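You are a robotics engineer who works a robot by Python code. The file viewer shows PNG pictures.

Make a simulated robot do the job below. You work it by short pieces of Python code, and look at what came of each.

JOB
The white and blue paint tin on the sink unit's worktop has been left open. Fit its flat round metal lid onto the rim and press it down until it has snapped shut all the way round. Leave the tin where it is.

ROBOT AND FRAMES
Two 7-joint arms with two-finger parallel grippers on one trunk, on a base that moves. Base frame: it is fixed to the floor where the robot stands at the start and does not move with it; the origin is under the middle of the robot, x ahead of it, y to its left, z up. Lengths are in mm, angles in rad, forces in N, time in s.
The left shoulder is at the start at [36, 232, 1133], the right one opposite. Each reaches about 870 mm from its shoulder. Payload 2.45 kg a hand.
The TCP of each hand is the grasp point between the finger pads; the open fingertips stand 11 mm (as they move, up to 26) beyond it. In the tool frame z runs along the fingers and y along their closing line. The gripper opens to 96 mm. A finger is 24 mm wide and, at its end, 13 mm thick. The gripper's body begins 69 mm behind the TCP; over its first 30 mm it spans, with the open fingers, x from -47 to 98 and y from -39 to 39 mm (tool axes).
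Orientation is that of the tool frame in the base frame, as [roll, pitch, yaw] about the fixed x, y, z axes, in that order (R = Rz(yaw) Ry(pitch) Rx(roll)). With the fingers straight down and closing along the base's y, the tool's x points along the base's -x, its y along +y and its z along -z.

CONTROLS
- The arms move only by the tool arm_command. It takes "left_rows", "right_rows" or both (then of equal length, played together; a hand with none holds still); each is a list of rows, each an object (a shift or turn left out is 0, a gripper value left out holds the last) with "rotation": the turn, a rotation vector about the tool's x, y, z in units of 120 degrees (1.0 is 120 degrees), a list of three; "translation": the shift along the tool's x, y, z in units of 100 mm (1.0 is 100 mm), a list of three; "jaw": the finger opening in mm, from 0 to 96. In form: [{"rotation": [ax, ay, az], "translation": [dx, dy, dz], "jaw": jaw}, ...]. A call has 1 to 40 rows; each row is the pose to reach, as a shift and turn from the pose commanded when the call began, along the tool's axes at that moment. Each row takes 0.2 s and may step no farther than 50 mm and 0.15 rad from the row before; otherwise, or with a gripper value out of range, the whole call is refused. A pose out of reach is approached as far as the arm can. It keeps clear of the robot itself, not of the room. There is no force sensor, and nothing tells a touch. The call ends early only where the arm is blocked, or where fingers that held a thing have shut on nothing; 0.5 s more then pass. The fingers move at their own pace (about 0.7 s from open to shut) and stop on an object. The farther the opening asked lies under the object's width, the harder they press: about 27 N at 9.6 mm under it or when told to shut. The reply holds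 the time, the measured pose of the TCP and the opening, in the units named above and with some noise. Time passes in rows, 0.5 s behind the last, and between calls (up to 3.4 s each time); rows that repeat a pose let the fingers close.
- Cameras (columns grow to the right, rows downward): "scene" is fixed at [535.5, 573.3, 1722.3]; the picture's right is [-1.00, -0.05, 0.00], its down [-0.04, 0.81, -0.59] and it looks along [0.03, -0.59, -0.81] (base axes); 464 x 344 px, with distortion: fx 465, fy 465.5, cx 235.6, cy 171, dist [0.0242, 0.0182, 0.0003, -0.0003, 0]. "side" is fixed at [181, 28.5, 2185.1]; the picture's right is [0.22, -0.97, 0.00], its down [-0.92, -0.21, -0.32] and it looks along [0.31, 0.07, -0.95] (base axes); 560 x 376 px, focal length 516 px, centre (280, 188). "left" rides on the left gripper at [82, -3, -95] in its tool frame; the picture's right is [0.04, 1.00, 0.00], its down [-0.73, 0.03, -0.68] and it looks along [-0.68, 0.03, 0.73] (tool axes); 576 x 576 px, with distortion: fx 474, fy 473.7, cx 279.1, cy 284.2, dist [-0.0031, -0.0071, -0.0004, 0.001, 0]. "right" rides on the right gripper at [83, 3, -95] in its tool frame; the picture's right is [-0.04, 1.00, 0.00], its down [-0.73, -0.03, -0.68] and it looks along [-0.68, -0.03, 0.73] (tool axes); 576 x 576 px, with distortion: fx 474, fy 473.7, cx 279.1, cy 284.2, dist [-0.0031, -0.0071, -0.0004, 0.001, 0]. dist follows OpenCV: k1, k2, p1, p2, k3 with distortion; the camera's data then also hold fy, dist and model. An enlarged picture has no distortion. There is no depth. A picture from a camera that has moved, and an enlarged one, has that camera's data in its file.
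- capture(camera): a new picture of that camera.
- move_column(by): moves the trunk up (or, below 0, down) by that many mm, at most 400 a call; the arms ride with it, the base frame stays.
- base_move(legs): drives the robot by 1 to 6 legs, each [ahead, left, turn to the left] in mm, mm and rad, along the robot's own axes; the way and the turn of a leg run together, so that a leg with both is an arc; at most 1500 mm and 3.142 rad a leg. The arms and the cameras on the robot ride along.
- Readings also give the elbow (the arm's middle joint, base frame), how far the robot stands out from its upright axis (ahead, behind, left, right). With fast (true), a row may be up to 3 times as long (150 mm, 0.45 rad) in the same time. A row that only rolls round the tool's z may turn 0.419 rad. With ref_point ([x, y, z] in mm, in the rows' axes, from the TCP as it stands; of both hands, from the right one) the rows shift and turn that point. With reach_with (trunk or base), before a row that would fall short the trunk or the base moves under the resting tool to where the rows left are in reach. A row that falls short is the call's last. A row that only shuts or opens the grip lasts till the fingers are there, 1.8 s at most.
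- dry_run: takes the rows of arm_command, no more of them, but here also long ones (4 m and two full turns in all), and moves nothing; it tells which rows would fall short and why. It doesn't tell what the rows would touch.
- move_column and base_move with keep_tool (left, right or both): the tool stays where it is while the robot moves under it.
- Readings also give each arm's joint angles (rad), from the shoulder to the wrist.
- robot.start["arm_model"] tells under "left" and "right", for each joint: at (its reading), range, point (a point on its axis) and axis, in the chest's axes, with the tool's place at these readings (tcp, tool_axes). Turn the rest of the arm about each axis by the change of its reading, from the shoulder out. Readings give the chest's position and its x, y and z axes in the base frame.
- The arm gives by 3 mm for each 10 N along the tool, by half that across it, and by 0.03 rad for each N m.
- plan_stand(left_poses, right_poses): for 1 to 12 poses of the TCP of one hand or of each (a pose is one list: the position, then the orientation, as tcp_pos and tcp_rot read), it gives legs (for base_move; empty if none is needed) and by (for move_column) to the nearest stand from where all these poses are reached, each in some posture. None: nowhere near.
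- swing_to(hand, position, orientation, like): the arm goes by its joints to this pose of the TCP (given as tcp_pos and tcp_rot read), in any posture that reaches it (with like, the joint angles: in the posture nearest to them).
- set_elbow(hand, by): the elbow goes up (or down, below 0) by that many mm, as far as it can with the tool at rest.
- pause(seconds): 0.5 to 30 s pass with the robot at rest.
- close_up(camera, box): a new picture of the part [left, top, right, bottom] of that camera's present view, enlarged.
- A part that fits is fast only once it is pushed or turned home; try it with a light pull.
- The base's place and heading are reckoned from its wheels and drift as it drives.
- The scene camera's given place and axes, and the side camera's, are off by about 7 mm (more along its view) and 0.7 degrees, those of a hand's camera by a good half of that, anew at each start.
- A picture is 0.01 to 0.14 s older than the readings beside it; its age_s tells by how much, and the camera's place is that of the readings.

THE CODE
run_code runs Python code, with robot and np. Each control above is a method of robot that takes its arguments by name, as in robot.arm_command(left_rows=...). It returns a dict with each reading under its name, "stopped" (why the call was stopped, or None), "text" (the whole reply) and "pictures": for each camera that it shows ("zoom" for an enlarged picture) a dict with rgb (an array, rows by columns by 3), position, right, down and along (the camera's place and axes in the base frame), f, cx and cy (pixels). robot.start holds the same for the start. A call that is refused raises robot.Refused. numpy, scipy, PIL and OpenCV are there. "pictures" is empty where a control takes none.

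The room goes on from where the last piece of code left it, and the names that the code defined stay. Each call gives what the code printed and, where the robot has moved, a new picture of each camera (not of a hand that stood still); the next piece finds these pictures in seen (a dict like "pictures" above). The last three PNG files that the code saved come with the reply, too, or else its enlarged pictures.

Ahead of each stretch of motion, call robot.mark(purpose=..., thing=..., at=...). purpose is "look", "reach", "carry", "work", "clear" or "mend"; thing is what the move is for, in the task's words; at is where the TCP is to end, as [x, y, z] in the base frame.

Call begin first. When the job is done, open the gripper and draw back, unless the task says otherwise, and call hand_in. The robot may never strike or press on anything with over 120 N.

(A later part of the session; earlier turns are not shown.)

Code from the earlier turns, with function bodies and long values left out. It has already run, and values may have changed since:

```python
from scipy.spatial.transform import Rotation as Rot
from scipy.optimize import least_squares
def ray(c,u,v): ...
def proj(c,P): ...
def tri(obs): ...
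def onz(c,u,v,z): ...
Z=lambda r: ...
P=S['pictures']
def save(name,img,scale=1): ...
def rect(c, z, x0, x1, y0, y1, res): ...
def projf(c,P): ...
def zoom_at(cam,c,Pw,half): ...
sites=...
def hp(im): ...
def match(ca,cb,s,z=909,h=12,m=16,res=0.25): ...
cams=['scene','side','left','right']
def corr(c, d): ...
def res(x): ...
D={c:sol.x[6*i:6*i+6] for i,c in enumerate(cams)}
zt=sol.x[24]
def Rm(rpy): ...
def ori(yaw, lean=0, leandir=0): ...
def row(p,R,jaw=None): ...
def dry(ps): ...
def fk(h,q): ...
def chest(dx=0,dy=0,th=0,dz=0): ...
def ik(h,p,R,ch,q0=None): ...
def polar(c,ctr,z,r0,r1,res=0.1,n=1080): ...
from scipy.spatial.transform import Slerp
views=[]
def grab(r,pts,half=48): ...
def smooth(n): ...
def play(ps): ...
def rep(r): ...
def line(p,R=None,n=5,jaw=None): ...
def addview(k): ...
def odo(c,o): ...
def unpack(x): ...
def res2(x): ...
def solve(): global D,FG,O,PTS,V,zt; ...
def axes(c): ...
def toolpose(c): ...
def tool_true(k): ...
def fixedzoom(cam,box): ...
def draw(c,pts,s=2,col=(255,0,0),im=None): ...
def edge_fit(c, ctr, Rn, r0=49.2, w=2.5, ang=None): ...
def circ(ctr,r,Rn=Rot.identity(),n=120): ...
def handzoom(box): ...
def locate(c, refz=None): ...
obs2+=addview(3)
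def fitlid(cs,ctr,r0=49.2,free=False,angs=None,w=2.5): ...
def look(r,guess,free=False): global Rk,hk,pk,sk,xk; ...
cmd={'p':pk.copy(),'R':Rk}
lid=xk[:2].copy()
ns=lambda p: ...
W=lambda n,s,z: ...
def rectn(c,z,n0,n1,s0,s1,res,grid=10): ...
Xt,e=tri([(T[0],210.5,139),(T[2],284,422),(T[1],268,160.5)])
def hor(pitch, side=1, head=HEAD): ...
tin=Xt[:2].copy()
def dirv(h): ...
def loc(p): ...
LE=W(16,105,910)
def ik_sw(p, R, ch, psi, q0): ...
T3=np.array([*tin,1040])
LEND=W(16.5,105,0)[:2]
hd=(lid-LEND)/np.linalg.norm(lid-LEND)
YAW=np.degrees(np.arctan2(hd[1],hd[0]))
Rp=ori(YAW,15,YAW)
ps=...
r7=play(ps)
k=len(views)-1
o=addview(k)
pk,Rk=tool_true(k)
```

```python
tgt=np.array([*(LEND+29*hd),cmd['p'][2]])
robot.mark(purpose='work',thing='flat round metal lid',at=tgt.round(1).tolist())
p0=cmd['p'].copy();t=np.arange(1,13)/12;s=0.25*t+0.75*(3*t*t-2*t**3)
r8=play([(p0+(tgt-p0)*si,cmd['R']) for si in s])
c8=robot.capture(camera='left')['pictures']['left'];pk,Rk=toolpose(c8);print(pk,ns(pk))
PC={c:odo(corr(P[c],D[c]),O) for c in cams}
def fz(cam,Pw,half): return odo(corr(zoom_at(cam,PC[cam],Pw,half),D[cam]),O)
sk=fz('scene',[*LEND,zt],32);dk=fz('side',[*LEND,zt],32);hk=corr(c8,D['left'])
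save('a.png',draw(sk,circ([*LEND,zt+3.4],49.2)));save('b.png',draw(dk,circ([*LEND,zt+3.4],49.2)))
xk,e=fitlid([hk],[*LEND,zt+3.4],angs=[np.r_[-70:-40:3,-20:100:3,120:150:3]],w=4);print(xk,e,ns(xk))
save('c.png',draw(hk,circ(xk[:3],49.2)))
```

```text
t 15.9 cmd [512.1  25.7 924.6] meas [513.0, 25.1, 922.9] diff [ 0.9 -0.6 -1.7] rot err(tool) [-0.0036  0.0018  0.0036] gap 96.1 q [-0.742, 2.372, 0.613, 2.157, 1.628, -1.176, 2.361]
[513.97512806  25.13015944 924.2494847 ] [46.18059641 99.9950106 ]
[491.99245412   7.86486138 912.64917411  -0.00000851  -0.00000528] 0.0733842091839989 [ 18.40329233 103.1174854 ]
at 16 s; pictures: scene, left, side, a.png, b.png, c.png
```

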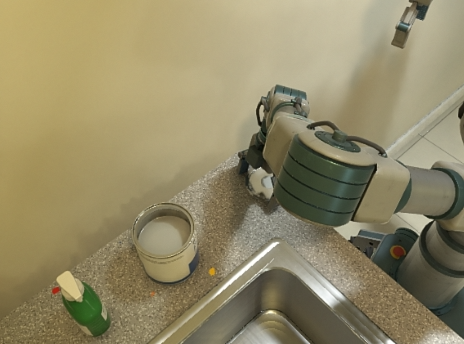

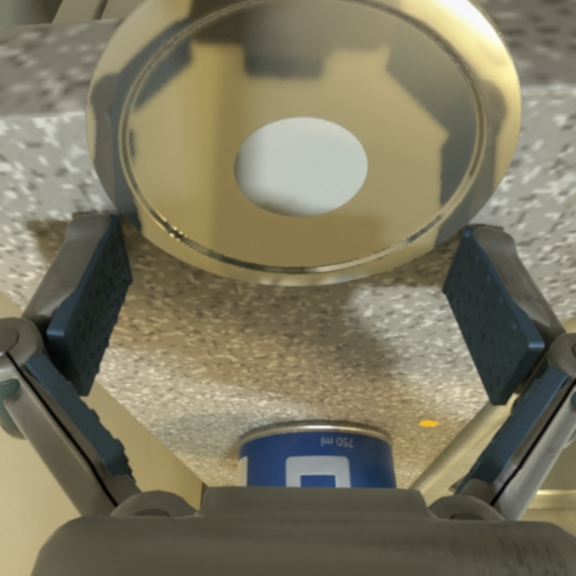

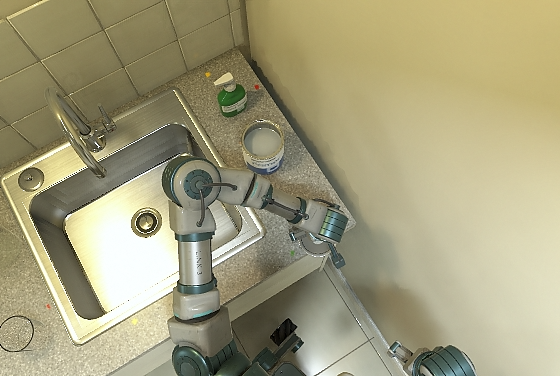

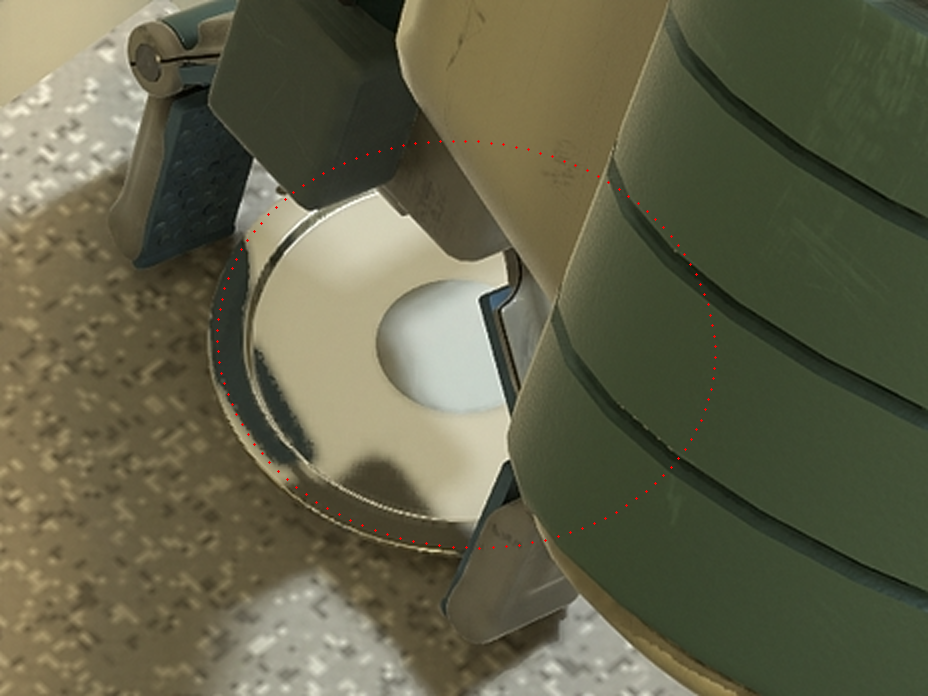

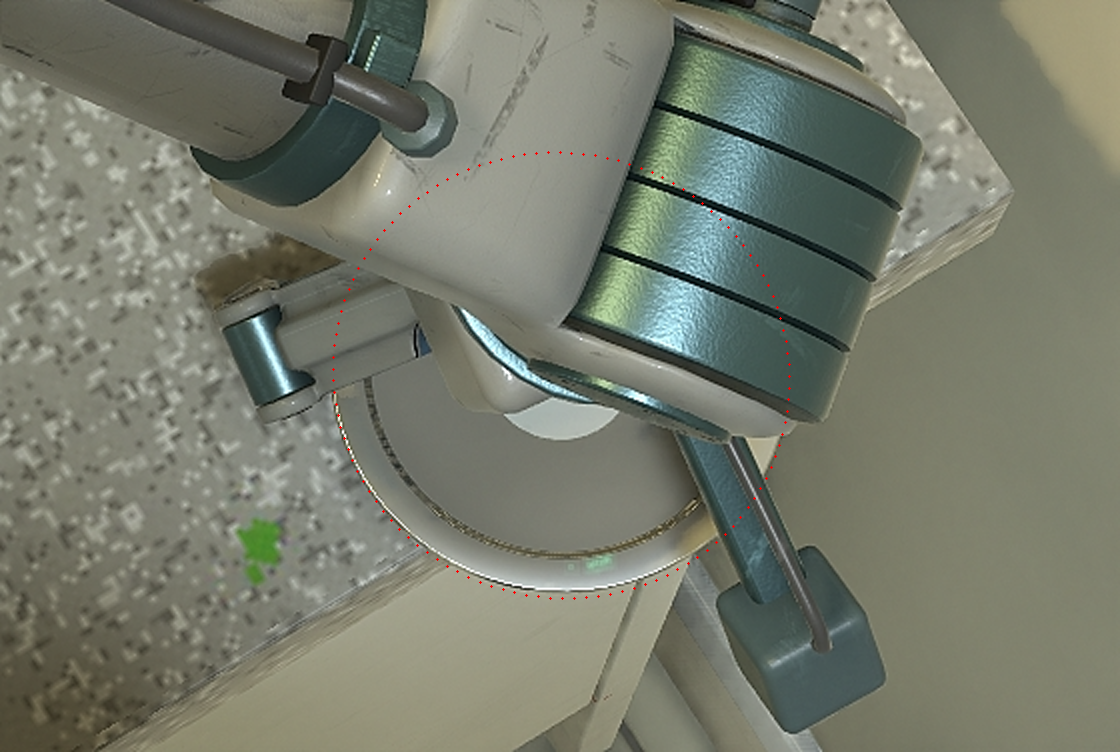

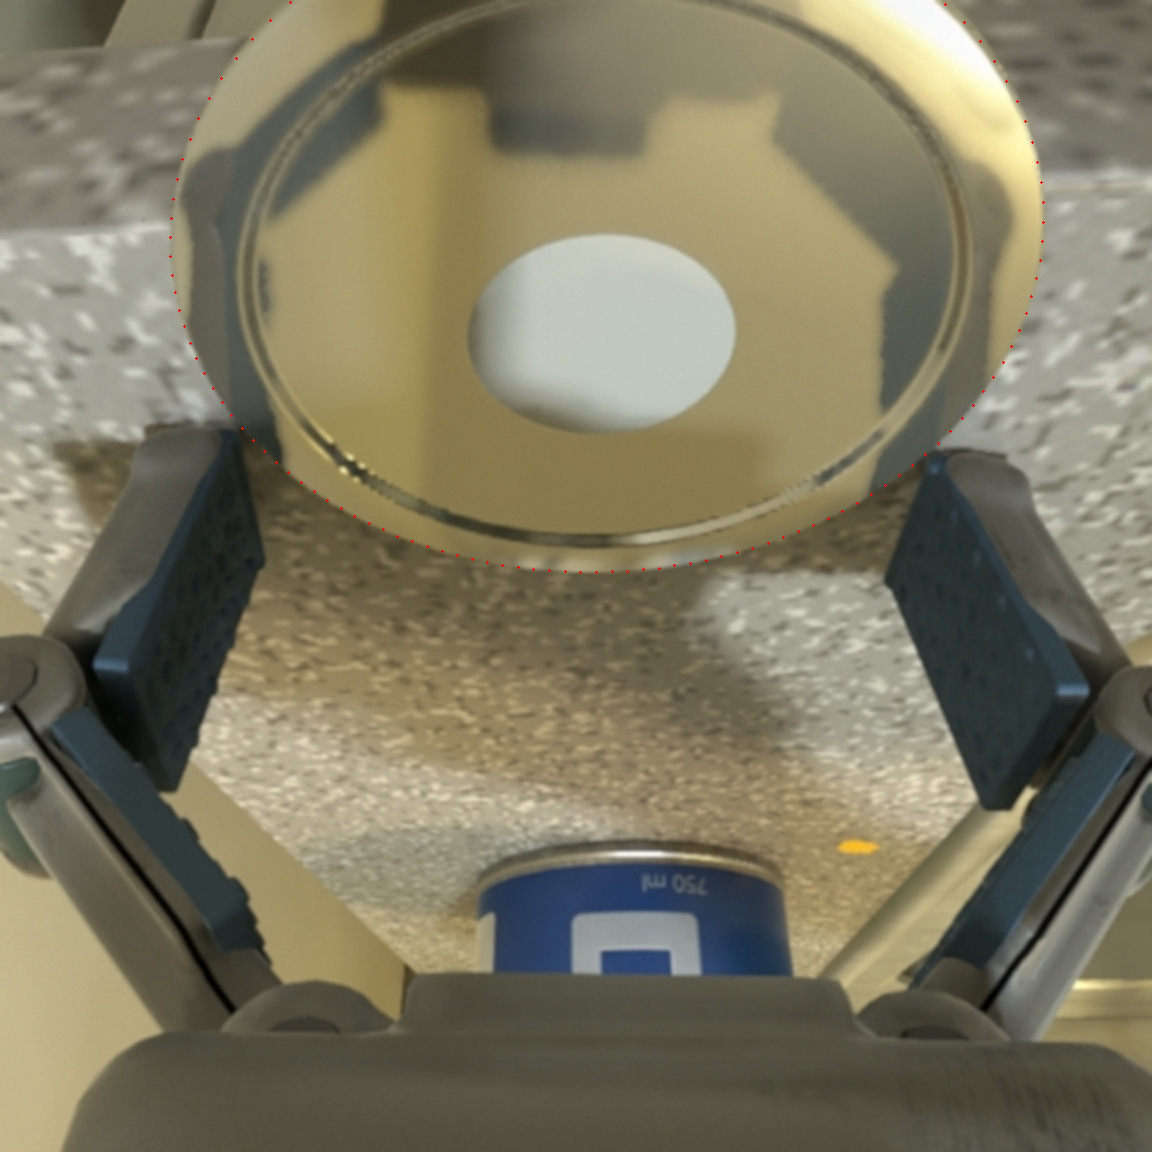

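```python
lid=W(18.2,104.5,0)[:2]
ch=chest(-2,2,-31.3,240)
LE=np.array([*lid,910.3])
def cloud(q,ch):
    cp,cR=ch;a,B,pts=fk('left',q);p=cR@a+cp;B=cR@B
    hp_=np.array([[0,61,26],[0,-61,26],[0,78,-30],[0,-78,-30],[105,25,-69],[105,-25,-69],[105,0,-130],[-47,0,-69]])@B.T+p
    return p,hp_,cR@pts[5]+cp,cR@pts[3]+cp
def sim(qa,qb,ch):
    pa=cloud(qa,ch)[0];pb=cloud(qb,ch)[0];u=(pb-pa)/np.linalg.norm(pb-pa)
    for s in np.linspace(0,1,11):
        p,h,w,e=cloud(qa+(qb-qa)*s,ch)
        print(round(s,1),'tcp',ns(p).round(),p[2].round(),'dev',np.linalg.norm(np.cross(p-pa,u)).round(),'min s',min(ns(x)[1] for x in h).round(),'min z',h[:,2].min().round(),'wrist',ns(w).round(),loc(w),'elbow',ns(e).round(),e[2].round())
qa,e,mg,j,el=ik('left',cmd['p']+[*(5*hd),260],cmd['R'],ch,r8['left_joint angles']);print(qa.round(2),e)
for back,z in ((125,1010),(125,930)):
    qb,e,el=ik_sw(LE-back*dirv(0)+[0,0,z-910],hor(0,-1,0),ch,0,[-0.4,0.2,-0.5,1.8,1.3,1.0,0.3]);print(qb.round(2),e)
    sim(qa,qb,ch)
```

```text
[-0.82  2.28  0.78  2.13  1.61 -1.33  2.32] 0.023266829899945676
[-0.23  0.41 -0.91  2.03  1.57  1.52  0.05] 5.466662796801944e-13
0.0 tcp [ 50. 101.] 1185.0 dev 0.0 min s 25.0 min z 1160.0 wrist [ -3. 107.] [ 407.  242. 1384.] elbow [186. 334.] 1504.0
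0.1 tcp [ 75. 103.] 1149.0 dev 41.0 min s 31.0 min z 1114.0 wrist [ 70. 133.] [ 400.  320. 1353.] elbow [215. 388.] 1477.0
0.2 tcp [ 90. 104.] 1119.0 dev 71.0 min s 39.0 min z 1073.0 wrist [127. 172.] [ 377.  384. 1310.] elbow [233. 442.] 1441.0
0.3 tcp [100. 105.] 1094.0 dev 93.0 min s 42.0 min z 1038.0 wrist [161. 216.] [ 342.  428. 1257.] elbow [240. 491.] 1396.0
0.4 tcp [103. 108.] 1074.0 dev 108.0 min s 51.0 min z 1011.0 wrist [170. 260.] [ 302.  447. 1196.] elbow [234. 534.] 1345.0
0.5 tcp [100. 113.] 1057.0 dev 115.0 min s 66.0 min z 991.0 wrist [152. 298.] [ 261.  439. 1134.] elbow [216. 568.] 1289.0
0.6 tcp [ 89. 123.] 1041.0 dev 115.0 min s 86.0 min z 970.0 wrist [109. 325.] [ 224.  404. 1076.] elbow [187. 591.] 1233.0
0.7 tcp [ 67. 136.] 1027.0 dev 105.0 min s 110.0 min z 950.0 wrist [ 44. 341.] [ 192.  345. 1030.] elbow [149. 602.] 1179.0
0.8 tcp [ 34. 152.] 1016.0 dev 84.0 min s 123.0 min z 936.0 wrist [-36. 346.] [ 168.  269. 1001.] elbow [102. 603.] 1130.0
0.9 tcp [-13. 171.] 1009.0 dev 49.0 min s 144.0 min z 929.0 wrist [-126.  343.] [149. 181. 994.] elbow [ 48. 592.] 1088.0
1.0 tcp [-71. 192.] 1010.0 dev 0.0 min s 166.0 min z 932.0 wrist [-218.  337.] [ 132.   90. 1010.] elbow [-10. 573.] 1057.0
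[-0.19  0.37 -0.92  1.73  1.56  1.52  0.29] 3.7790888465728156e-13
0.0 tcp [ 50. 101.] 1185.0 dev 0.0 min s 25.0 min z 1160.0 wrist [ -3. 107.] [ 407.  242. 1384.] elbow [186. 334.] 1504.0
0.1 tcp [86. 96.] 1152.0 dev 47.0 min s 24.0 min z 1117.0 wrist [ 80. 129.] [ 406.  327. 1356.] elbow [216. 390.] 1477.0
0.2 tcp [118.  93.] 1122.0 dev 89.0 min s 27.0 min z 1075.0 wrist [146. 166.] [ 387.  401. 1312.] elbow [234. 445.] 1439.0
0.3 tcp [144.  94.] 1092.0 dev 126.0 min s 30.0 min z 1036.0 wrist [190. 212.] [ 353.  455. 1255.] elbow [240. 495.] 1393.0
0.4 tcp [163. 102.] 1061.0 dev 156.0 min s 43.0 min z 999.0 wrist [207. 259.] [ 311.  482. 1187.] elbow [233. 538.] 1340.0
0.5 tcp [169. 115.] 1028.0 dev 175.0 min s 65.0 min z 962.0 wrist [193. 301.] [ 268.  479. 1114.] elbow [213. 570.] 1282.0
0.6 tcp [158. 131.] 993.0 dev 180.0 min s 91.0 min z 926.0 wrist [150. 331.] [ 228.  445. 1043.] elbow [183. 591.] 1224.0
0.7 tcp [127. 148.] 961.0 dev 165.0 min s 118.0 min z 887.0 wrist [ 80. 348.] [194. 382. 983.] elbow [142. 599.] 1168.0
0.8 tcp [ 76. 164.] 937.0 dev 130.0 min s 139.0 min z 859.0 wrist [ -9. 352.] [168. 297. 941.] elbow [ 93. 596.] 1119.0
0.9 tcp [  8. 178.] 925.0 dev 74.0 min s 155.0 min z 847.0 wrist [-111.  347.] [149. 196. 923.] elbow [ 37. 582.] 1078.0
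1.0 tcp [-71. 192.] 930.0 dev 0.0 min s 166.0 min z 852.0 wrist [-218.  337.] [132.  90. 930.] elbow [-23. 559.] 1049.0
at 16 s; pictures: none, as the robot has not moved
```

```python
p0=cmd['p'].copy();R=cmd['R']
pre=LE-98*dirv(-2)+[0,-4,1015-910.3];Rpre=hor(0,-1,-2)
qb,e,el=ik_sw(pre,Rpre,ch,-12,[-0.4,0.2,-0.5,1.8,1.3,1.0,0.3]);print(qb.round(2),e,loc(el),loc(cloud(qb,ch)[2]))
robot.mark(purpose='clear',thing='flat round metal lid',at=(p0+[*(6*hd),275]).round(1).tolist())
r9=play([(p0+[*(4*hd),4],R,96),(p0+[*(6*hd),18],R,96),(p0+[*(6*hd),32],R,80),(p0+[*(6*hd),42],R,52),(p0+[*(6*hd),46],R,28)])
robot.mark(purpose='reach',thing='flat round metal lid',at=(LE-65*dirv(0)).round(1).tolist())
r10=robot.move_column(by=240);print(r10['text'])
ch=(np.array(r10['chest position']),np.array(r10['chest axes']).T)
qb,e,el=ik_sw(pre,Rpre,ch,-12,qb);print(qb.round(2),e,loc(el))
sim(np.array(r10['left_joint angles']),qb,ch)
sk=fz('scene',[*lid,zt],32);dk=fz('side',[*lid,zt],32)
save('a.png',draw(sk,circ([*lid,zt+3.4],49.2)))
```

```text
[-0.41  0.23 -0.59  2.05  1.46  1.14  0.06] 2.749066452108391e-13 [-102.  296. 1061.] [ 152.  110. 1015.]
t 17.2 cmd [516.9  29.4 970.6] meas [517.5, 28.0, 969.7] diff [ 0.6 -1.4 -0.9] rot err(tool) [-0.0014  0.0018  0.0007] gap 28.4 q [-0.637, 2.346, 0.635, 2.14, 1.731, -1.255, 2.274]
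time: 20.7
left_tcp_pos: [517.4, 28.3, 1209.8]
left_tcp_rot: [3.14, 0.259, -2.478]
left_finger_gap: 28.4
left_joint angles: [-0.62, 2.519, 0.449, 2.089, 1.852, -1.061, 2.201]
left_elbow: [398.0, 249.7, 1591.6]
right_tcp_pos: [219.6, -223.6, 1375.2]
right_tcp_rot: [3.141, -0.001, 2.592]
right_finger_gap: 96.0
right_joint angles: [1.92, 0.532, -1.243, 2.098, -1.042, 1.827, -1.452]
right_elbow: [60.8, -484.2, 1489.7]
trunk travel left (down, up): [-541.0, 26.0]
robot x, y, heading: [-0.3, 2.0, -0.545]
stands out: [466.0, 303.0, 502.0, 451.0]
chest position: [4.1, -1.9, 1371.4]
chest axes: [[0.8534, -0.5212, -0.0039], [0.5212, 0.8535, -0.0008], [0.0037, -0.0014, 1.0]]
[-0.48  0.19 -0.54  2.03  1.45  1.08  0.05] 3.154941301709602e-13 [-112.  282. 1059.]
0.0 tcp [ 49. 103.] 1212.0 dev 0.0 min s 27.0 min z 1186.0 wrist [ -4. 110.] [ 404.  242. 1411.] elbow [122. 341.] 1589.0
0.1 tcp [74. 98.] 1181.0 dev 37.0 min s 28.0 min z 1145.0 wrist [ 70. 136.] [ 398.  320. 1384.] elbow [175. 388.] 1548.0
0.2 tcp [93. 97.] 1151.0 dev 68.0 min s 32.0 min z 1103.0 wrist [128. 172.] [ 376.  385. 1340.] elbow [212. 438.] 1494.0
0.3 tcp [104.  99.] 1122.0 dev 93.0 min s 36.0 min z 1064.0 wrist [163. 214.] [ 345.  429. 1283.] elbow [232. 487.] 1431.0
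0.4 tcp [108. 104.] 1094.0 dev 109.0 min s 47.0 min z 1030.0 wrist [174. 256.] [ 306.  450. 1217.] elbow [232. 533.] 1363.0
0.5 tcp [104. 112.] 1068.0 dev 116.0 min s 64.0 min z 1002.0 wrist [158. 294.] [ 266.  444. 1150.] elbow [214. 573.] 1293.0
0.6 tcp [ 90. 123.] 1045.0 dev 114.0 min s 84.0 min z 975.0 wrist [117. 323.] [ 228.  411. 1089.] elbow [178. 604.] 1226.0
0.7 tcp [ 67. 135.] 1026.0 dev 102.0 min s 106.0 min z 950.0 wrist [ 55. 341.] [ 195.  356. 1040.] elbow [126. 625.] 1166.0
0.8 tcp [ 35. 148.] 1014.0 dev 79.0 min s 121.0 min z 935.0 wrist [-22. 347.] [ 171.  283. 1008.] elbow [ 61. 635.] 1116.0
0.9 tcp [ -5. 161.] 1010.0 dev 44.0 min s 135.0 min z 930.0 wrist [-108.  340.] [156. 198. 999.] elbow [-13. 633.] 1079.0
1.0 tcp [-52. 173.] 1015.0 dev 0.0 min s 151.0 min z 937.0 wrist [-194.  323.] [ 152.  110. 1015.] elbow [-91. 621.] 1059.0
at 21 s; pictures: scene, right, left, side, a.png
```

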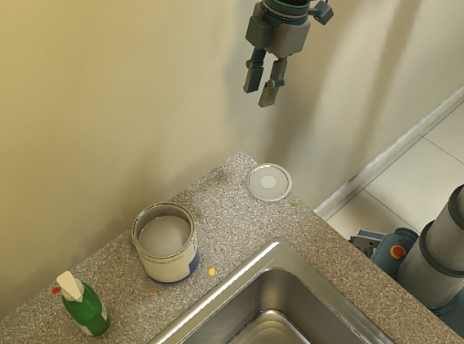

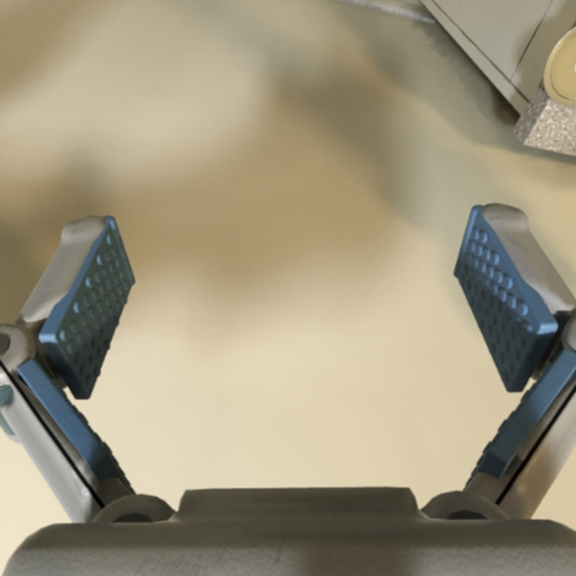

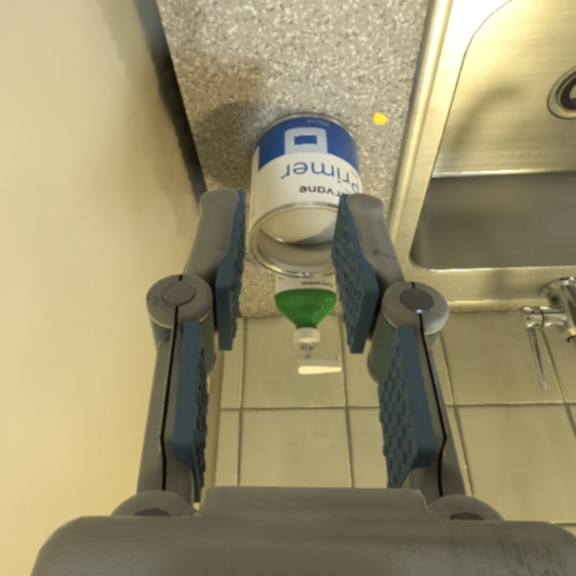

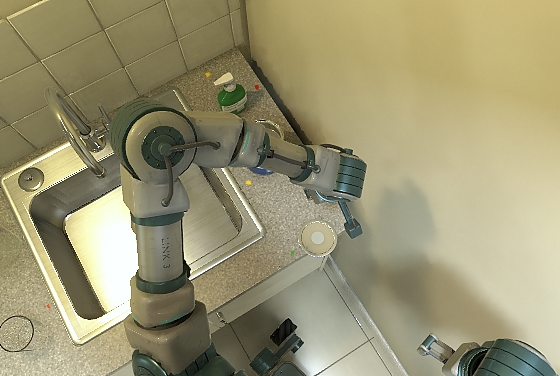

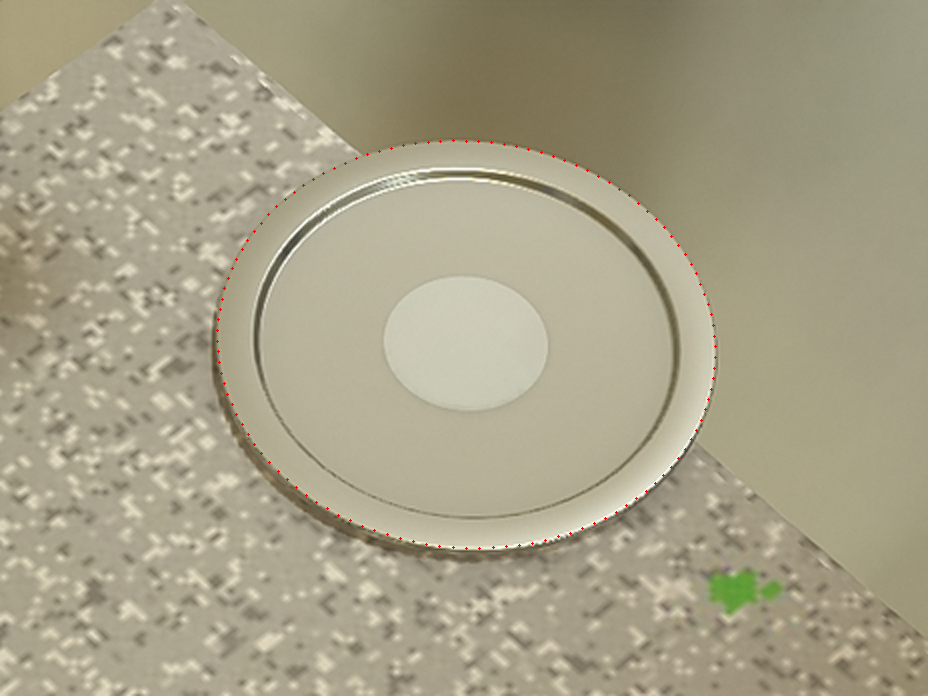

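```python
htin=corr(Z(robot.close_up(camera='left',box=[240,170,370,300])),D['left'])
stin0=fz('scene',[*tin,1022],32)
qb,e,el=ik_sw(pre,Rpre,ch,-4,qb);print(qb.round(2))
robot.mark(purpose='reach',thing='flat round metal lid',at=(LE-65*dirv(0)).round(1).tolist())
try:
    r11=robot.swing_to(hand='left',position=pre.tolist(),orientation=Rpre.as_euler('xyz').tolist(),like=qb.tolist());print(r11['text'])
    cmd={'p':pre.copy(),'R':Rpre}
except robot.Refused as ex: print('refused',ex)
save('a.png',stin0['rgb'],2)
```

```text
[-0.41  0.29 -0.64  2.03  1.53  1.2   0.04]
refused it found no way there; nothing moved
at 21 s; pictures: scene, side, a.png
```

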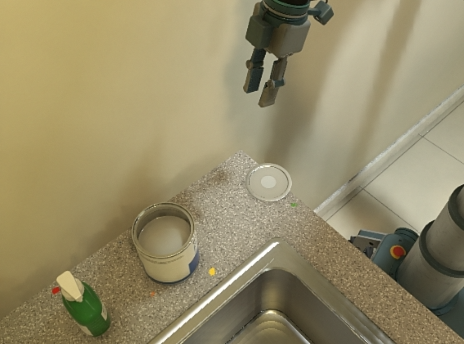

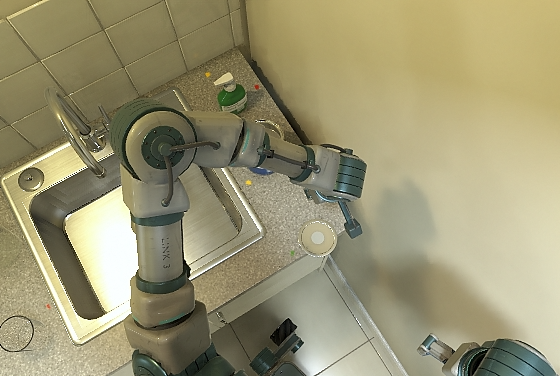

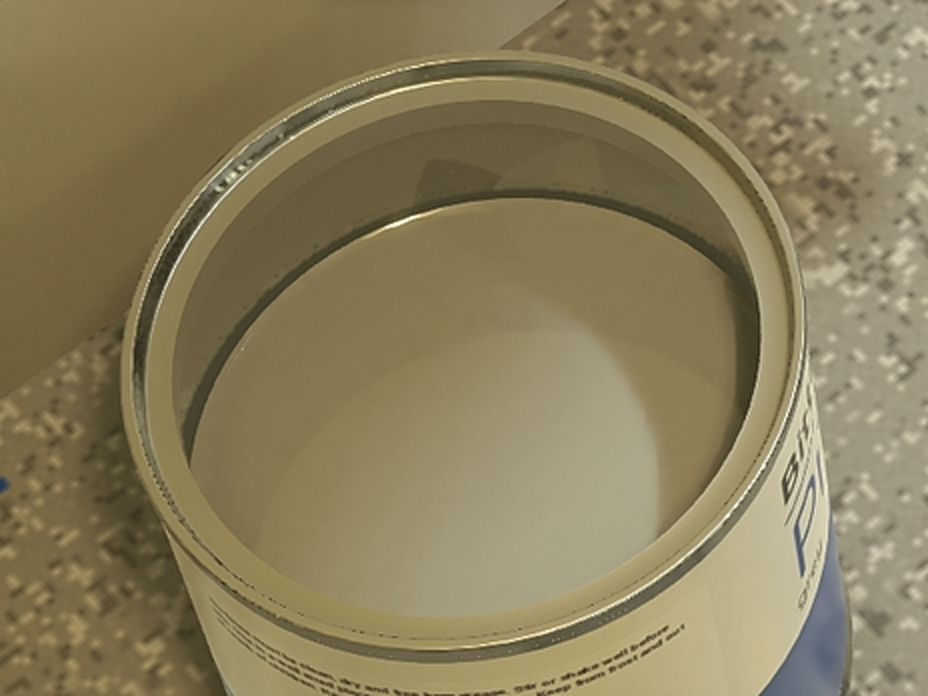

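```python
cmd={'p':np.array(r10['left_tcp_pos']),'R':Rm(r10['left_tcp_rot'])}
def pose(p,R): return [*map(float,p),*map(float,R.as_euler('xyz'))]
for h in (5,0,-5,-10,-15):
    for back,z in ((65,910),(88,910),(88,1000)):
        print(h,back,z,robot.plan_stand(left_poses=[pose(LE-back*dirv(h)+[0,-5,z-910],hor(0,-1,h))])['text'].replace('\n',' '))
print(dry([(pre,Rpre)]))
```

```text
5 65 910 legs: [] by: 0.0
5 88 910 legs: [] by: 0.0
5 88 1000 legs: [] by: 0.0
0 65 910 legs: [] by: 0.0
0 88 910 legs: [] by: 0.0
0 88 1000 legs: [] by: 0.0
-5 65 910 legs: [] by: 0.0
-5 88 910 legs: [] by: 0.0
-5 88 1000 legs: [] by: 0.0
-10 65 910 legs: [] by: 0.0
-10 88 910 legs: [] by: 0.0
-10 88 1000 legs: [] by: 0.0
-15 65 910 legs: [] by: 0.0
-15 88 910 legs: [] by: 0.0
-15 88 1000 legs: [] by: 0.0
left hand would fall short: row 1 (row 1: joint 1, 7 at its end (1 is at the shoulder); short by 161.0 mm and 1.169 rad; another posture of the arm reaches the last pose; with reach_with the robot looks for a place from which the rows are in reach)
at 21 s; pictures: scene, side
```

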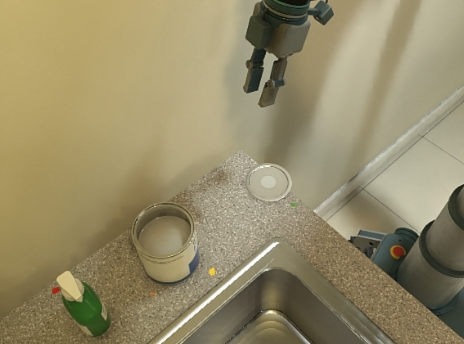

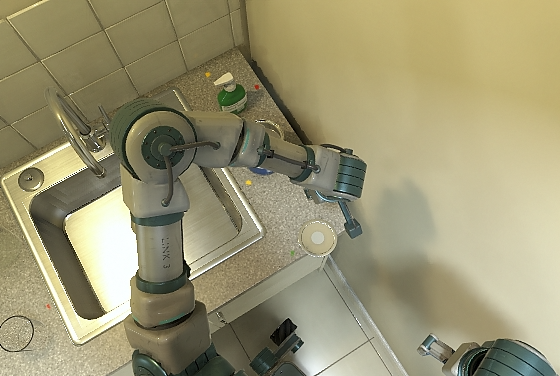

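```python
r11=None
for h,back,z,psi in [(-5,92,1080,-4),(-12,92,1090,0),(-20,85,1100,5)]:
    pre=LE-back*dirv(h)+[0,-12,z-910.3];Rpre=hor(0,-1,h)
    qb,e,el=ik_sw(pre,Rpre,ch,psi,qb);print(qb.round(2))
    try:
        r11=robot.swing_to(hand='left',position=pre.tolist(),orientation=Rpre.as_euler('xyz').tolist(),like=qb.tolist());print(r11['text'])
        cmd={'p':pre.copy(),'R':Rpre};break
    except robot.Refused as ex: print('refused',ex)
if r11: rep(r11)
```

```text
[-0.45  0.28 -0.59  2.25  1.62  1.1  -0.18]
refused it found no way there; nothing moved
[-0.54  0.33 -0.49  2.33  1.67  0.93 -0.17]
refused it found no way there; nothing moved
[-0.66  0.27 -0.28  2.4   1.79  0.61 -0.22]
refused it found no way there; nothing moved
at 21 s; pictures: scene, side
```

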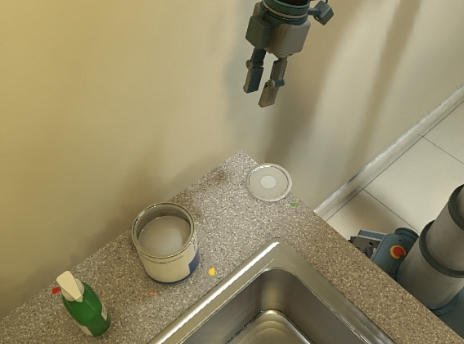

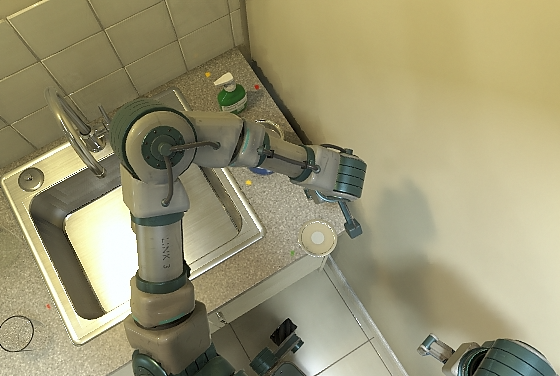

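```python
pre=LE-92*dirv(-3)+[0,-6,1020-910.3];Rpre=hor(0,-1,-3)
qa=np.array(r10['left_joint angles'])
def fkw(q):
    a,B,_=fk('left',q);return ch[1]@a+ch[0],Rot.from_matrix(ch[1]@B)
print(fkw(qa)[0],cmd['p'],(cmd['R'].inv()*fkw(qa)[1]).as_rotvec())
for psi in (-10,10):
    qb,e,el=ik_sw(pre,Rpre,ch,psi,qb);print(qb.round(2))
    path=[fkw(qa+(qb-qa)*s) for s in np.linspace(0,1,21)[1:]]
    print(dry(path+[(LE-88*dirv(0)+[0,-5,0],hor(0,-1,0)),(LE-65*dirv(0)+[0,-5,0],hor(0,-1,0))]))
```

```text
[ 513.78747259   29.76705605 1211.50376177] [ 517.4   28.3 1209.8] [ 0.00390027 -0.00449098  0.00112634]
[-0.48  0.2  -0.53  2.05  1.48  1.06  0.03]
every row is in reach
[-0.29  0.43 -0.78  2.05  1.64  1.36  0.03]
left hand would fall short: row 19 (row 19: the arm would meet the robot's body; short by 6.0 mm and 0.017 rad; another posture of the arm reaches the last pose; with reach_with the robot looks for a place from which the rows are in reach)
at 21 s; pictures: scene, side
```

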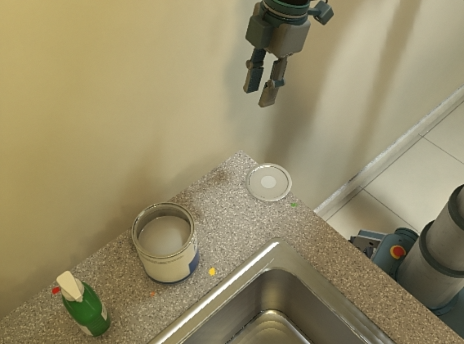

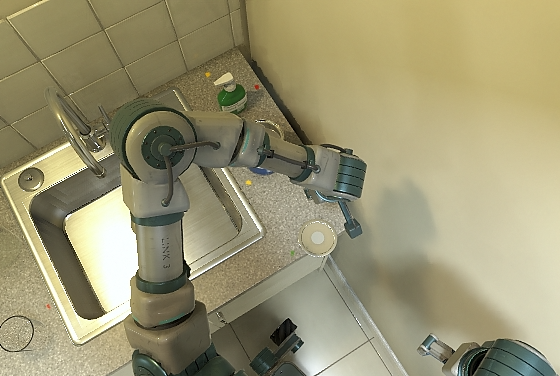

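```python
from scipy.interpolate import CubicSpline
from scipy.spatial.transform import RotationSpline
def resample(path,dp=32,dr=0.125,ease=0.3):
    Ps=np.array([cmd['p']]+[np.array(p[0],float) for p in path]);Rs=Rot.concatenate([cmd['R']]+[p[1] for p in path])
    d=np.maximum(np.linalg.norm(np.diff(Ps,axis=0),axis=1)/dp,(Rs[:-1].inv()*Rs[1:]).magnitude()/dr)
    u=np.r_[0,np.cumsum(d)];n=int(np.ceil(u[-1]*(1+0.5*ease)))
    t=np.arange(1,n+1)/n;s=((1-ease)*t+ease*(3*t*t-2*t**3))*u[-1];s[-1]=u[-1]
    from scipy.interpolate import PchipInterpolator
    cs=PchipInterpolator(u,Ps);sl=Slerp(u,Rs)
    return [(cs(x),sl(x)) for x in s]
c10=robot.capture(camera='left')['pictures']['left'];pk,Rk=toolpose(c10);print(pk,r10['left_tcp_pos'])
cmd={'p':(pk+np.array(r10['left_tcp_pos'])+np.array([517.5,29.0,1210]))/3,'R':Rot.concatenate([Rk,Rm(r10['left_tcp_rot']),Rp]).mean()}
dp0=cmd['p']-fkw(qa)[0]
pinch=LE-65*dirv(0)+[0,-5,0]
T3=np.array([*tin,1040])
cont=[(pinch,hor(0,-1,0)),(pinch+[10,10,60],hor(0,-1,2)),(np.array([530,80,1055]),hor(4,-1,18)),(T3-65*dirv(30)+[0,0,10],hor(10,-1,30)),(T3-75*dirv(30),hor(35,-1,30))]
cands={}
for psi in (-10,-15,-20):
  for h in (-3,-6):
    pre=LE-84*dirv(h)+[0,-6,1020-910.3];Rpre=hor(0,-1,h)
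    qb,e,el=ik_sw(pre,Rpre,ch,psi,qb)
    path=[(fkw(qa+(qb-qa)*s)[0]+dp0*(1-s),fkw(qa+(qb-qa)*s)[1]) for s in np.linspace(0,1,21)[1:-1]]
    path+=[(pre+[0,0,-15],Rpre),(LE-88*dirv(-3)+[0,-7,55],hor(0,-1,-3)),(LE-86*dirv(-1)+[0,-6,0],hor(0,-1,-1))]
    ps=resample(path,dp=35,dr=0.14,ease=0.25);cands[psi,h]=ps
    print(psi,h,len(ps),dry(ps+cont))
```

```text
[ 517.24779309   28.09610604 1210.57318796] [517.4, 28.3, 1209.8]
-10 -3 24 left hand would fall short: row 13, 14, 15, 16, 17, 18, 19, 20, 21, 22, 23, 24, 25, 26, 27, 28, 29 (row 13: joint 1 at its end (1 is at the shoulder); short by 13.0 mm and 0.105 rad; another posture of the arm reaches the last pose; with reach_with the robot looks for a place from which the rows are in reach)
-10 -6 24 left hand would fall short: row 13, 14, 15, 16, 17, 18, 19, 20, 21, 22, 23, 24, 25, 26, 27, 28, 29 (row 13: joint 1 at its end (1 is at the shoulder); short by 12.0 mm and 0.105 rad; another posture of the arm reaches the last pose; with reach_with the robot looks for a place from which the rows are in reach)
-15 -3 24 every row is in reach
-15 -6 24 every row is in reach
-20 -3 24 every row is in reach
-20 -6 24 every row is in reach
at 21 s; pictures: scene, side
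```

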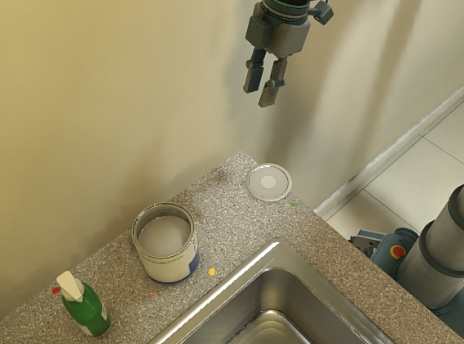

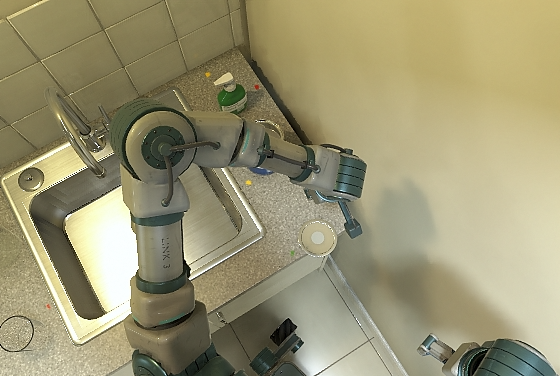

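```python
ps=cands[-20,-6]
hp_=np.array([[0,30,26],[0,-30,26],[0,45,-30],[0,-45,-30],[105,20,-69],[105,-20,-69],[105,0,-130],[-47,0,-69]])
ok=True
for p,R in ps:
    Q=R.apply(hp_)+p;N=np.array([ns(x) for x in Q]);w=p-R.apply([0,0,200])
    zmin=min([z for z,n in zip(Q[:,2],N[:,0]) if n>-15]+[2000]);dt=np.linalg.norm(Q[:,:2]-tin,axis=1).min()
    if zmin<935 and p[2]>960 or N[:,1].min()<0 or dt<90: ok=False
    print(ns(p).round(),p[2].round(),round(zmin),N[:,1].min().round(),dt.round(),ns(w).round(),w[2].round())
if ok:
    robot.mark(purpose='reach',thing='flat round metal lid',at=pinch.round(1).tolist())
    r11=play(ps);print(r11['text'])
    c11=robot.capture(camera='left')['pictures']['left'];pk,Rk=toolpose(c11);print(pk,pk-cmd['p'],(cmd['R'].inv()*Rk).as_rotvec())
    sk=fz('scene',[*(lid-[25,0]),zt],32);dk=fz('side',[*(lid-[25,0]),zt],32)
    save('a.png',draw(sk,circ([*lid,zt+3.4],49.2)));save('b.png',draw(dk,circ([*lid,zt+3.4],49.2)))
```

```text
[60. 99.] 1200.0 1173 57.0 187.0 [ 25. 114.] 1396.0
[69. 99.] 1189.0 1160 58.0 172.0 [ 51. 124.] 1386.0
[77. 99.] 1176.0 1145 61.0 157.0 [ 76. 135.] 1373.0
[85. 99.] 1163.0 1130 64.0 144.0 [101. 150.] 1356.0
[ 92. 101.] 1149.0 1114 64.0 132.0 [124. 167.] 1335.0
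[ 97. 102.] 1134.0 1097 65.0 123.0 [143. 186.] 1310.0
[101. 105.] 1118.0 1080 68.0 117.0 [158. 206.] 1281.0
[103. 109.] 1103.0 1064 71.0 115.0 [167. 228.] 1249.0
[102. 113.] 1087.0 1048 75.0 118.0 [169. 250.] 1216.0
[ 99. 117.] 1072.0 1033 80.0 125.0 [165. 272.] 1180.0
[ 94. 122.] 1058.0 1020 87.0 137.0 [152. 292.] 1145.0
[ 85. 128.] 1045.0 1008 93.0 153.0 [132. 310.] 1112.0
[ 75. 133.] 1034.0 998 101.0 172.0 [105. 325.] 1082.0
[ 62. 138.] 1025.0 985 108.0 194.0 [ 73. 336.] 1055.0
[ 48. 144.] 1018.0 976 115.0 219.0 [ 36. 343.] 1034.0
[ 32. 149.] 1014.0 969 122.0 244.0 [ -3. 345.] 1019.0
[ 15. 153.] 1012.0 966 128.0 258.0 [-44. 344.] 1010.0
[ -2. 157.] 1012.0 966 133.0 273.0 [-84. 340.] 1007.0
[-19. 161.] 1015.0 985 138.0 287.0 [-122.  332.] 1010.0
[-36. 165.] 1009.0 2000 144.0 303.0 [-159.  323.] 1008.0
[-44. 165.] 987.0 2000 145.0 310.0 [-175.  316.] 987.0
[-46. 164.] 959.0 2000 144.0 312.0 [-182.  311.] 959.0
[-47. 163.] 934.0 2000 141.0 312.0 [-185.  308.] 934.0
[-46. 162.] 910.0 2000 137.0 311.0 [-186.  304.] 910.0
t 26.7 cmd [404.9   4.2 910.3] meas [403.1, 5.0, 911.7] diff [-1.8  0.8  1.4] rot err(tool) [-0.0022  0.0027  0.005 ] gap 28.4 q [-0.407, 0.089, -0.457, 1.628, 1.258, 1.058, 0.394]
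time: 26.7
left_tcp_pos: [403.1, 5.0, 911.7]
left_tcp_rot: [-1.573, 0.005, -1.591]
left_finger_gap: 28.4
left_joint angles: [-0.407, 0.089, -0.457, 1.628, 1.258, 1.058, 0.394]
left_elbow: [53.1, 257.9, 1049.3]
right_tcp_pos: [219.3, -225.2, 1376.3]
right_tcp_rot: [3.139, -0.001, 2.592]
right_finger_gap: 96.0
right_joint angles: [1.92, 0.531, -1.244, 2.093, -1.044, 1.829, -1.459]
right_elbow: [65.8, -485.1, 1489.1]
left joints allow a turn about the tool's z of: [3.491, -2.618]
trunk travel left (down, up): [-541.0, 26.0]
robot x, y, heading: [-0.3, 1.9, -0.545]
stands out: [388.0, 304.0, 315.0, 453.0]
chest position: [1.1, -2.2, 1372.3]
chest axes: [[0.8535, -0.5212, -0.0024], [0.5212, 0.8535, 0.0003], [0.0018, -0.0015, 1.0]]
[403.57575158   5.27057328 911.96968136] [-1.31490212  1.06238259  1.66968136] [0.00061545 0.00062491 0.00256165]
at 27 s; pictures: scene, left, side, a.png, b.png
```

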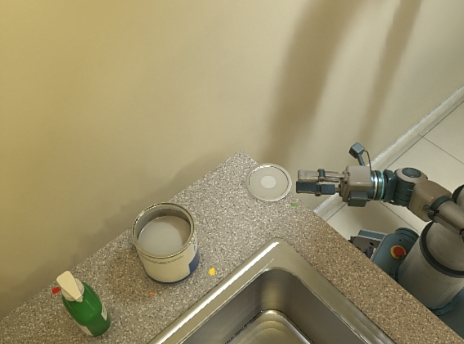

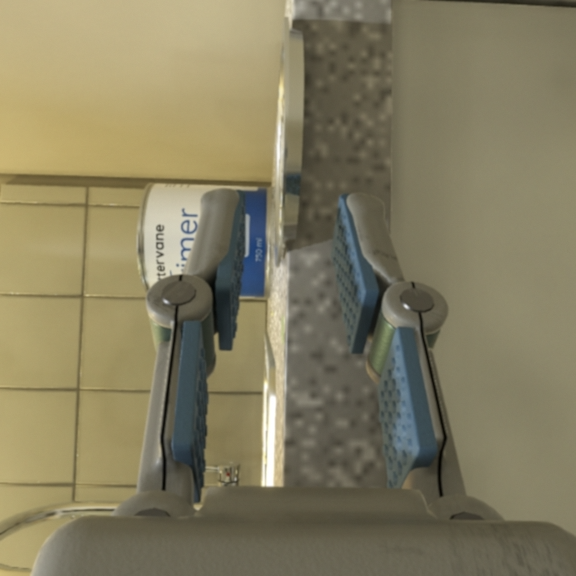

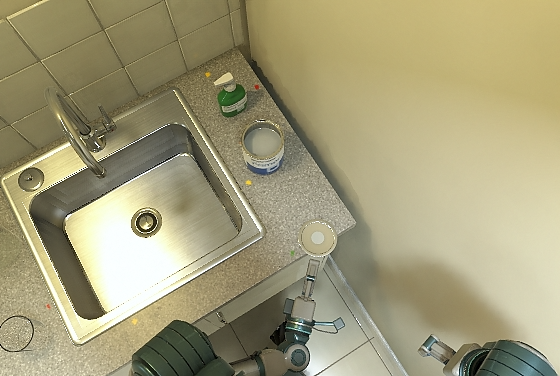

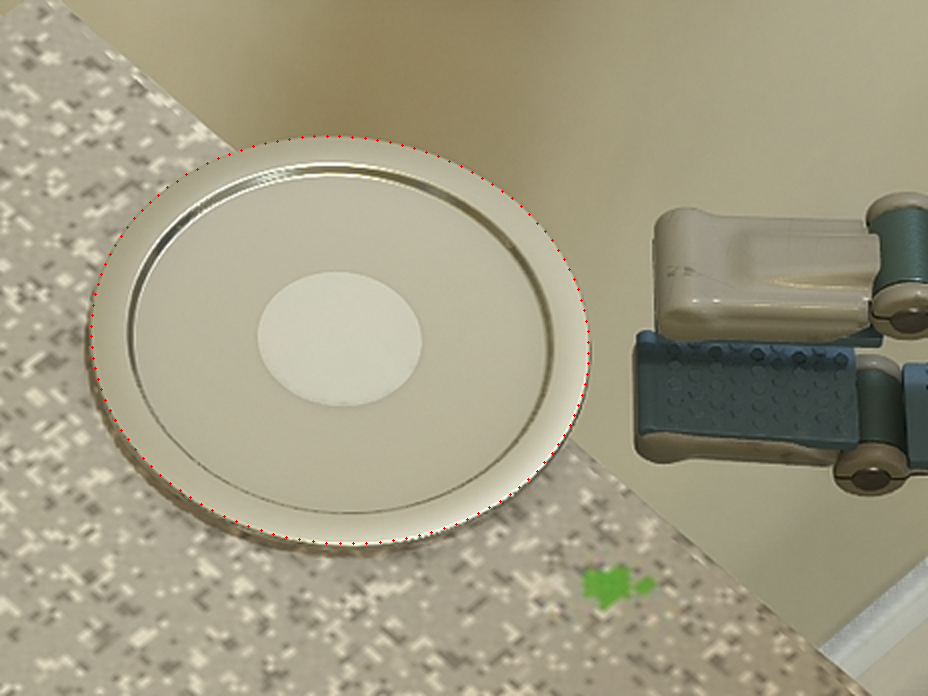

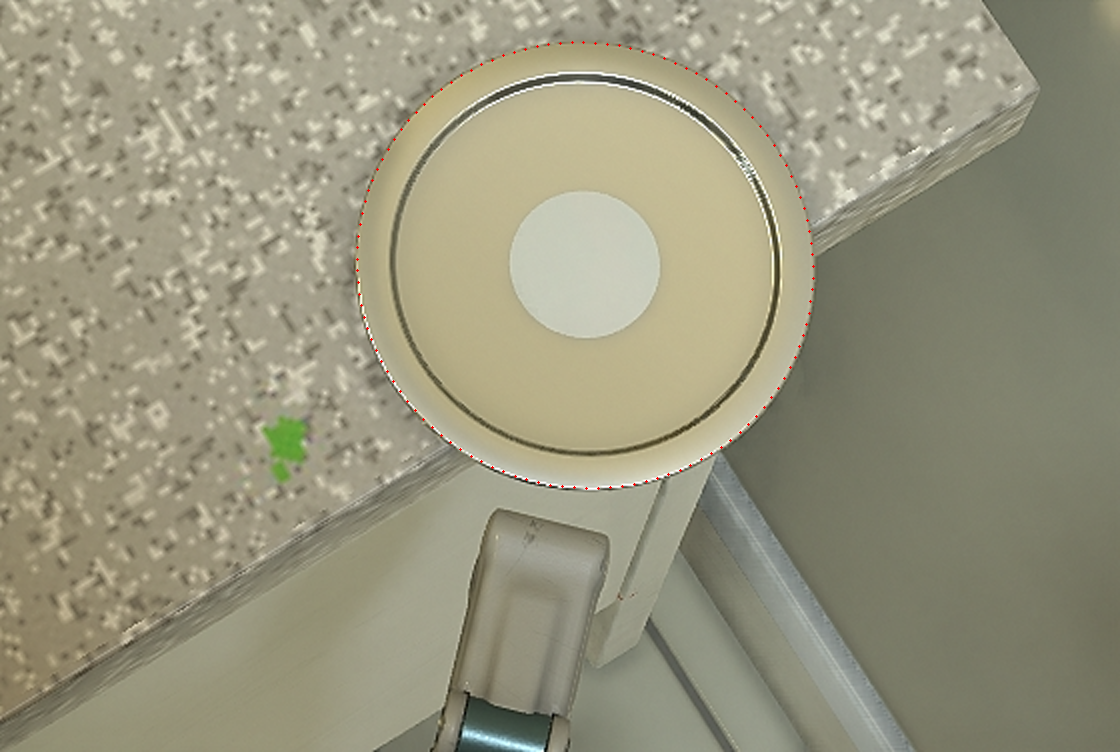

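```python
hz=handzoom([200,130,380,310])
im=draw(hz,circ([*lid,zt+3.4],49.2));im=draw(hz,circ([*lid,zt],49.2),col=(0,255,0),im=im)
tips=[pk+Rk.apply([sx*11.25,sy*(14.2-0.2+1.37),25.6-1.37]) for sx in (1,-1) for sy in (1,-1)]
im=draw(hz,tips,col=(255,255,0),im=im);save('a.png',im)
save('b.png',draw(sk,tips,col=(255,255,0)))
save('c.png',Z(robot.close_up(camera='left',box=[240,0,336,96]))['rgb'])
print([ (ns(t).round(1),t[2].round(1)) for t in tips])
print(Rk.inv().apply(np.array([*lid,zt+1.7])-pk))
```

```text
[(array([-37.5, 138.1]), np.float64(896.6)), (array([-37.5, 138.1]), np.float64(927.3)), (array([-21.4, 153.9]), np.float64(896.6)), (array([-21.5, 153.8]), np.float64(927.4))]
[-5.01010747  1.67863952 87.22440072]
at 27 s; pictures: a.png, b.png, c.png
```

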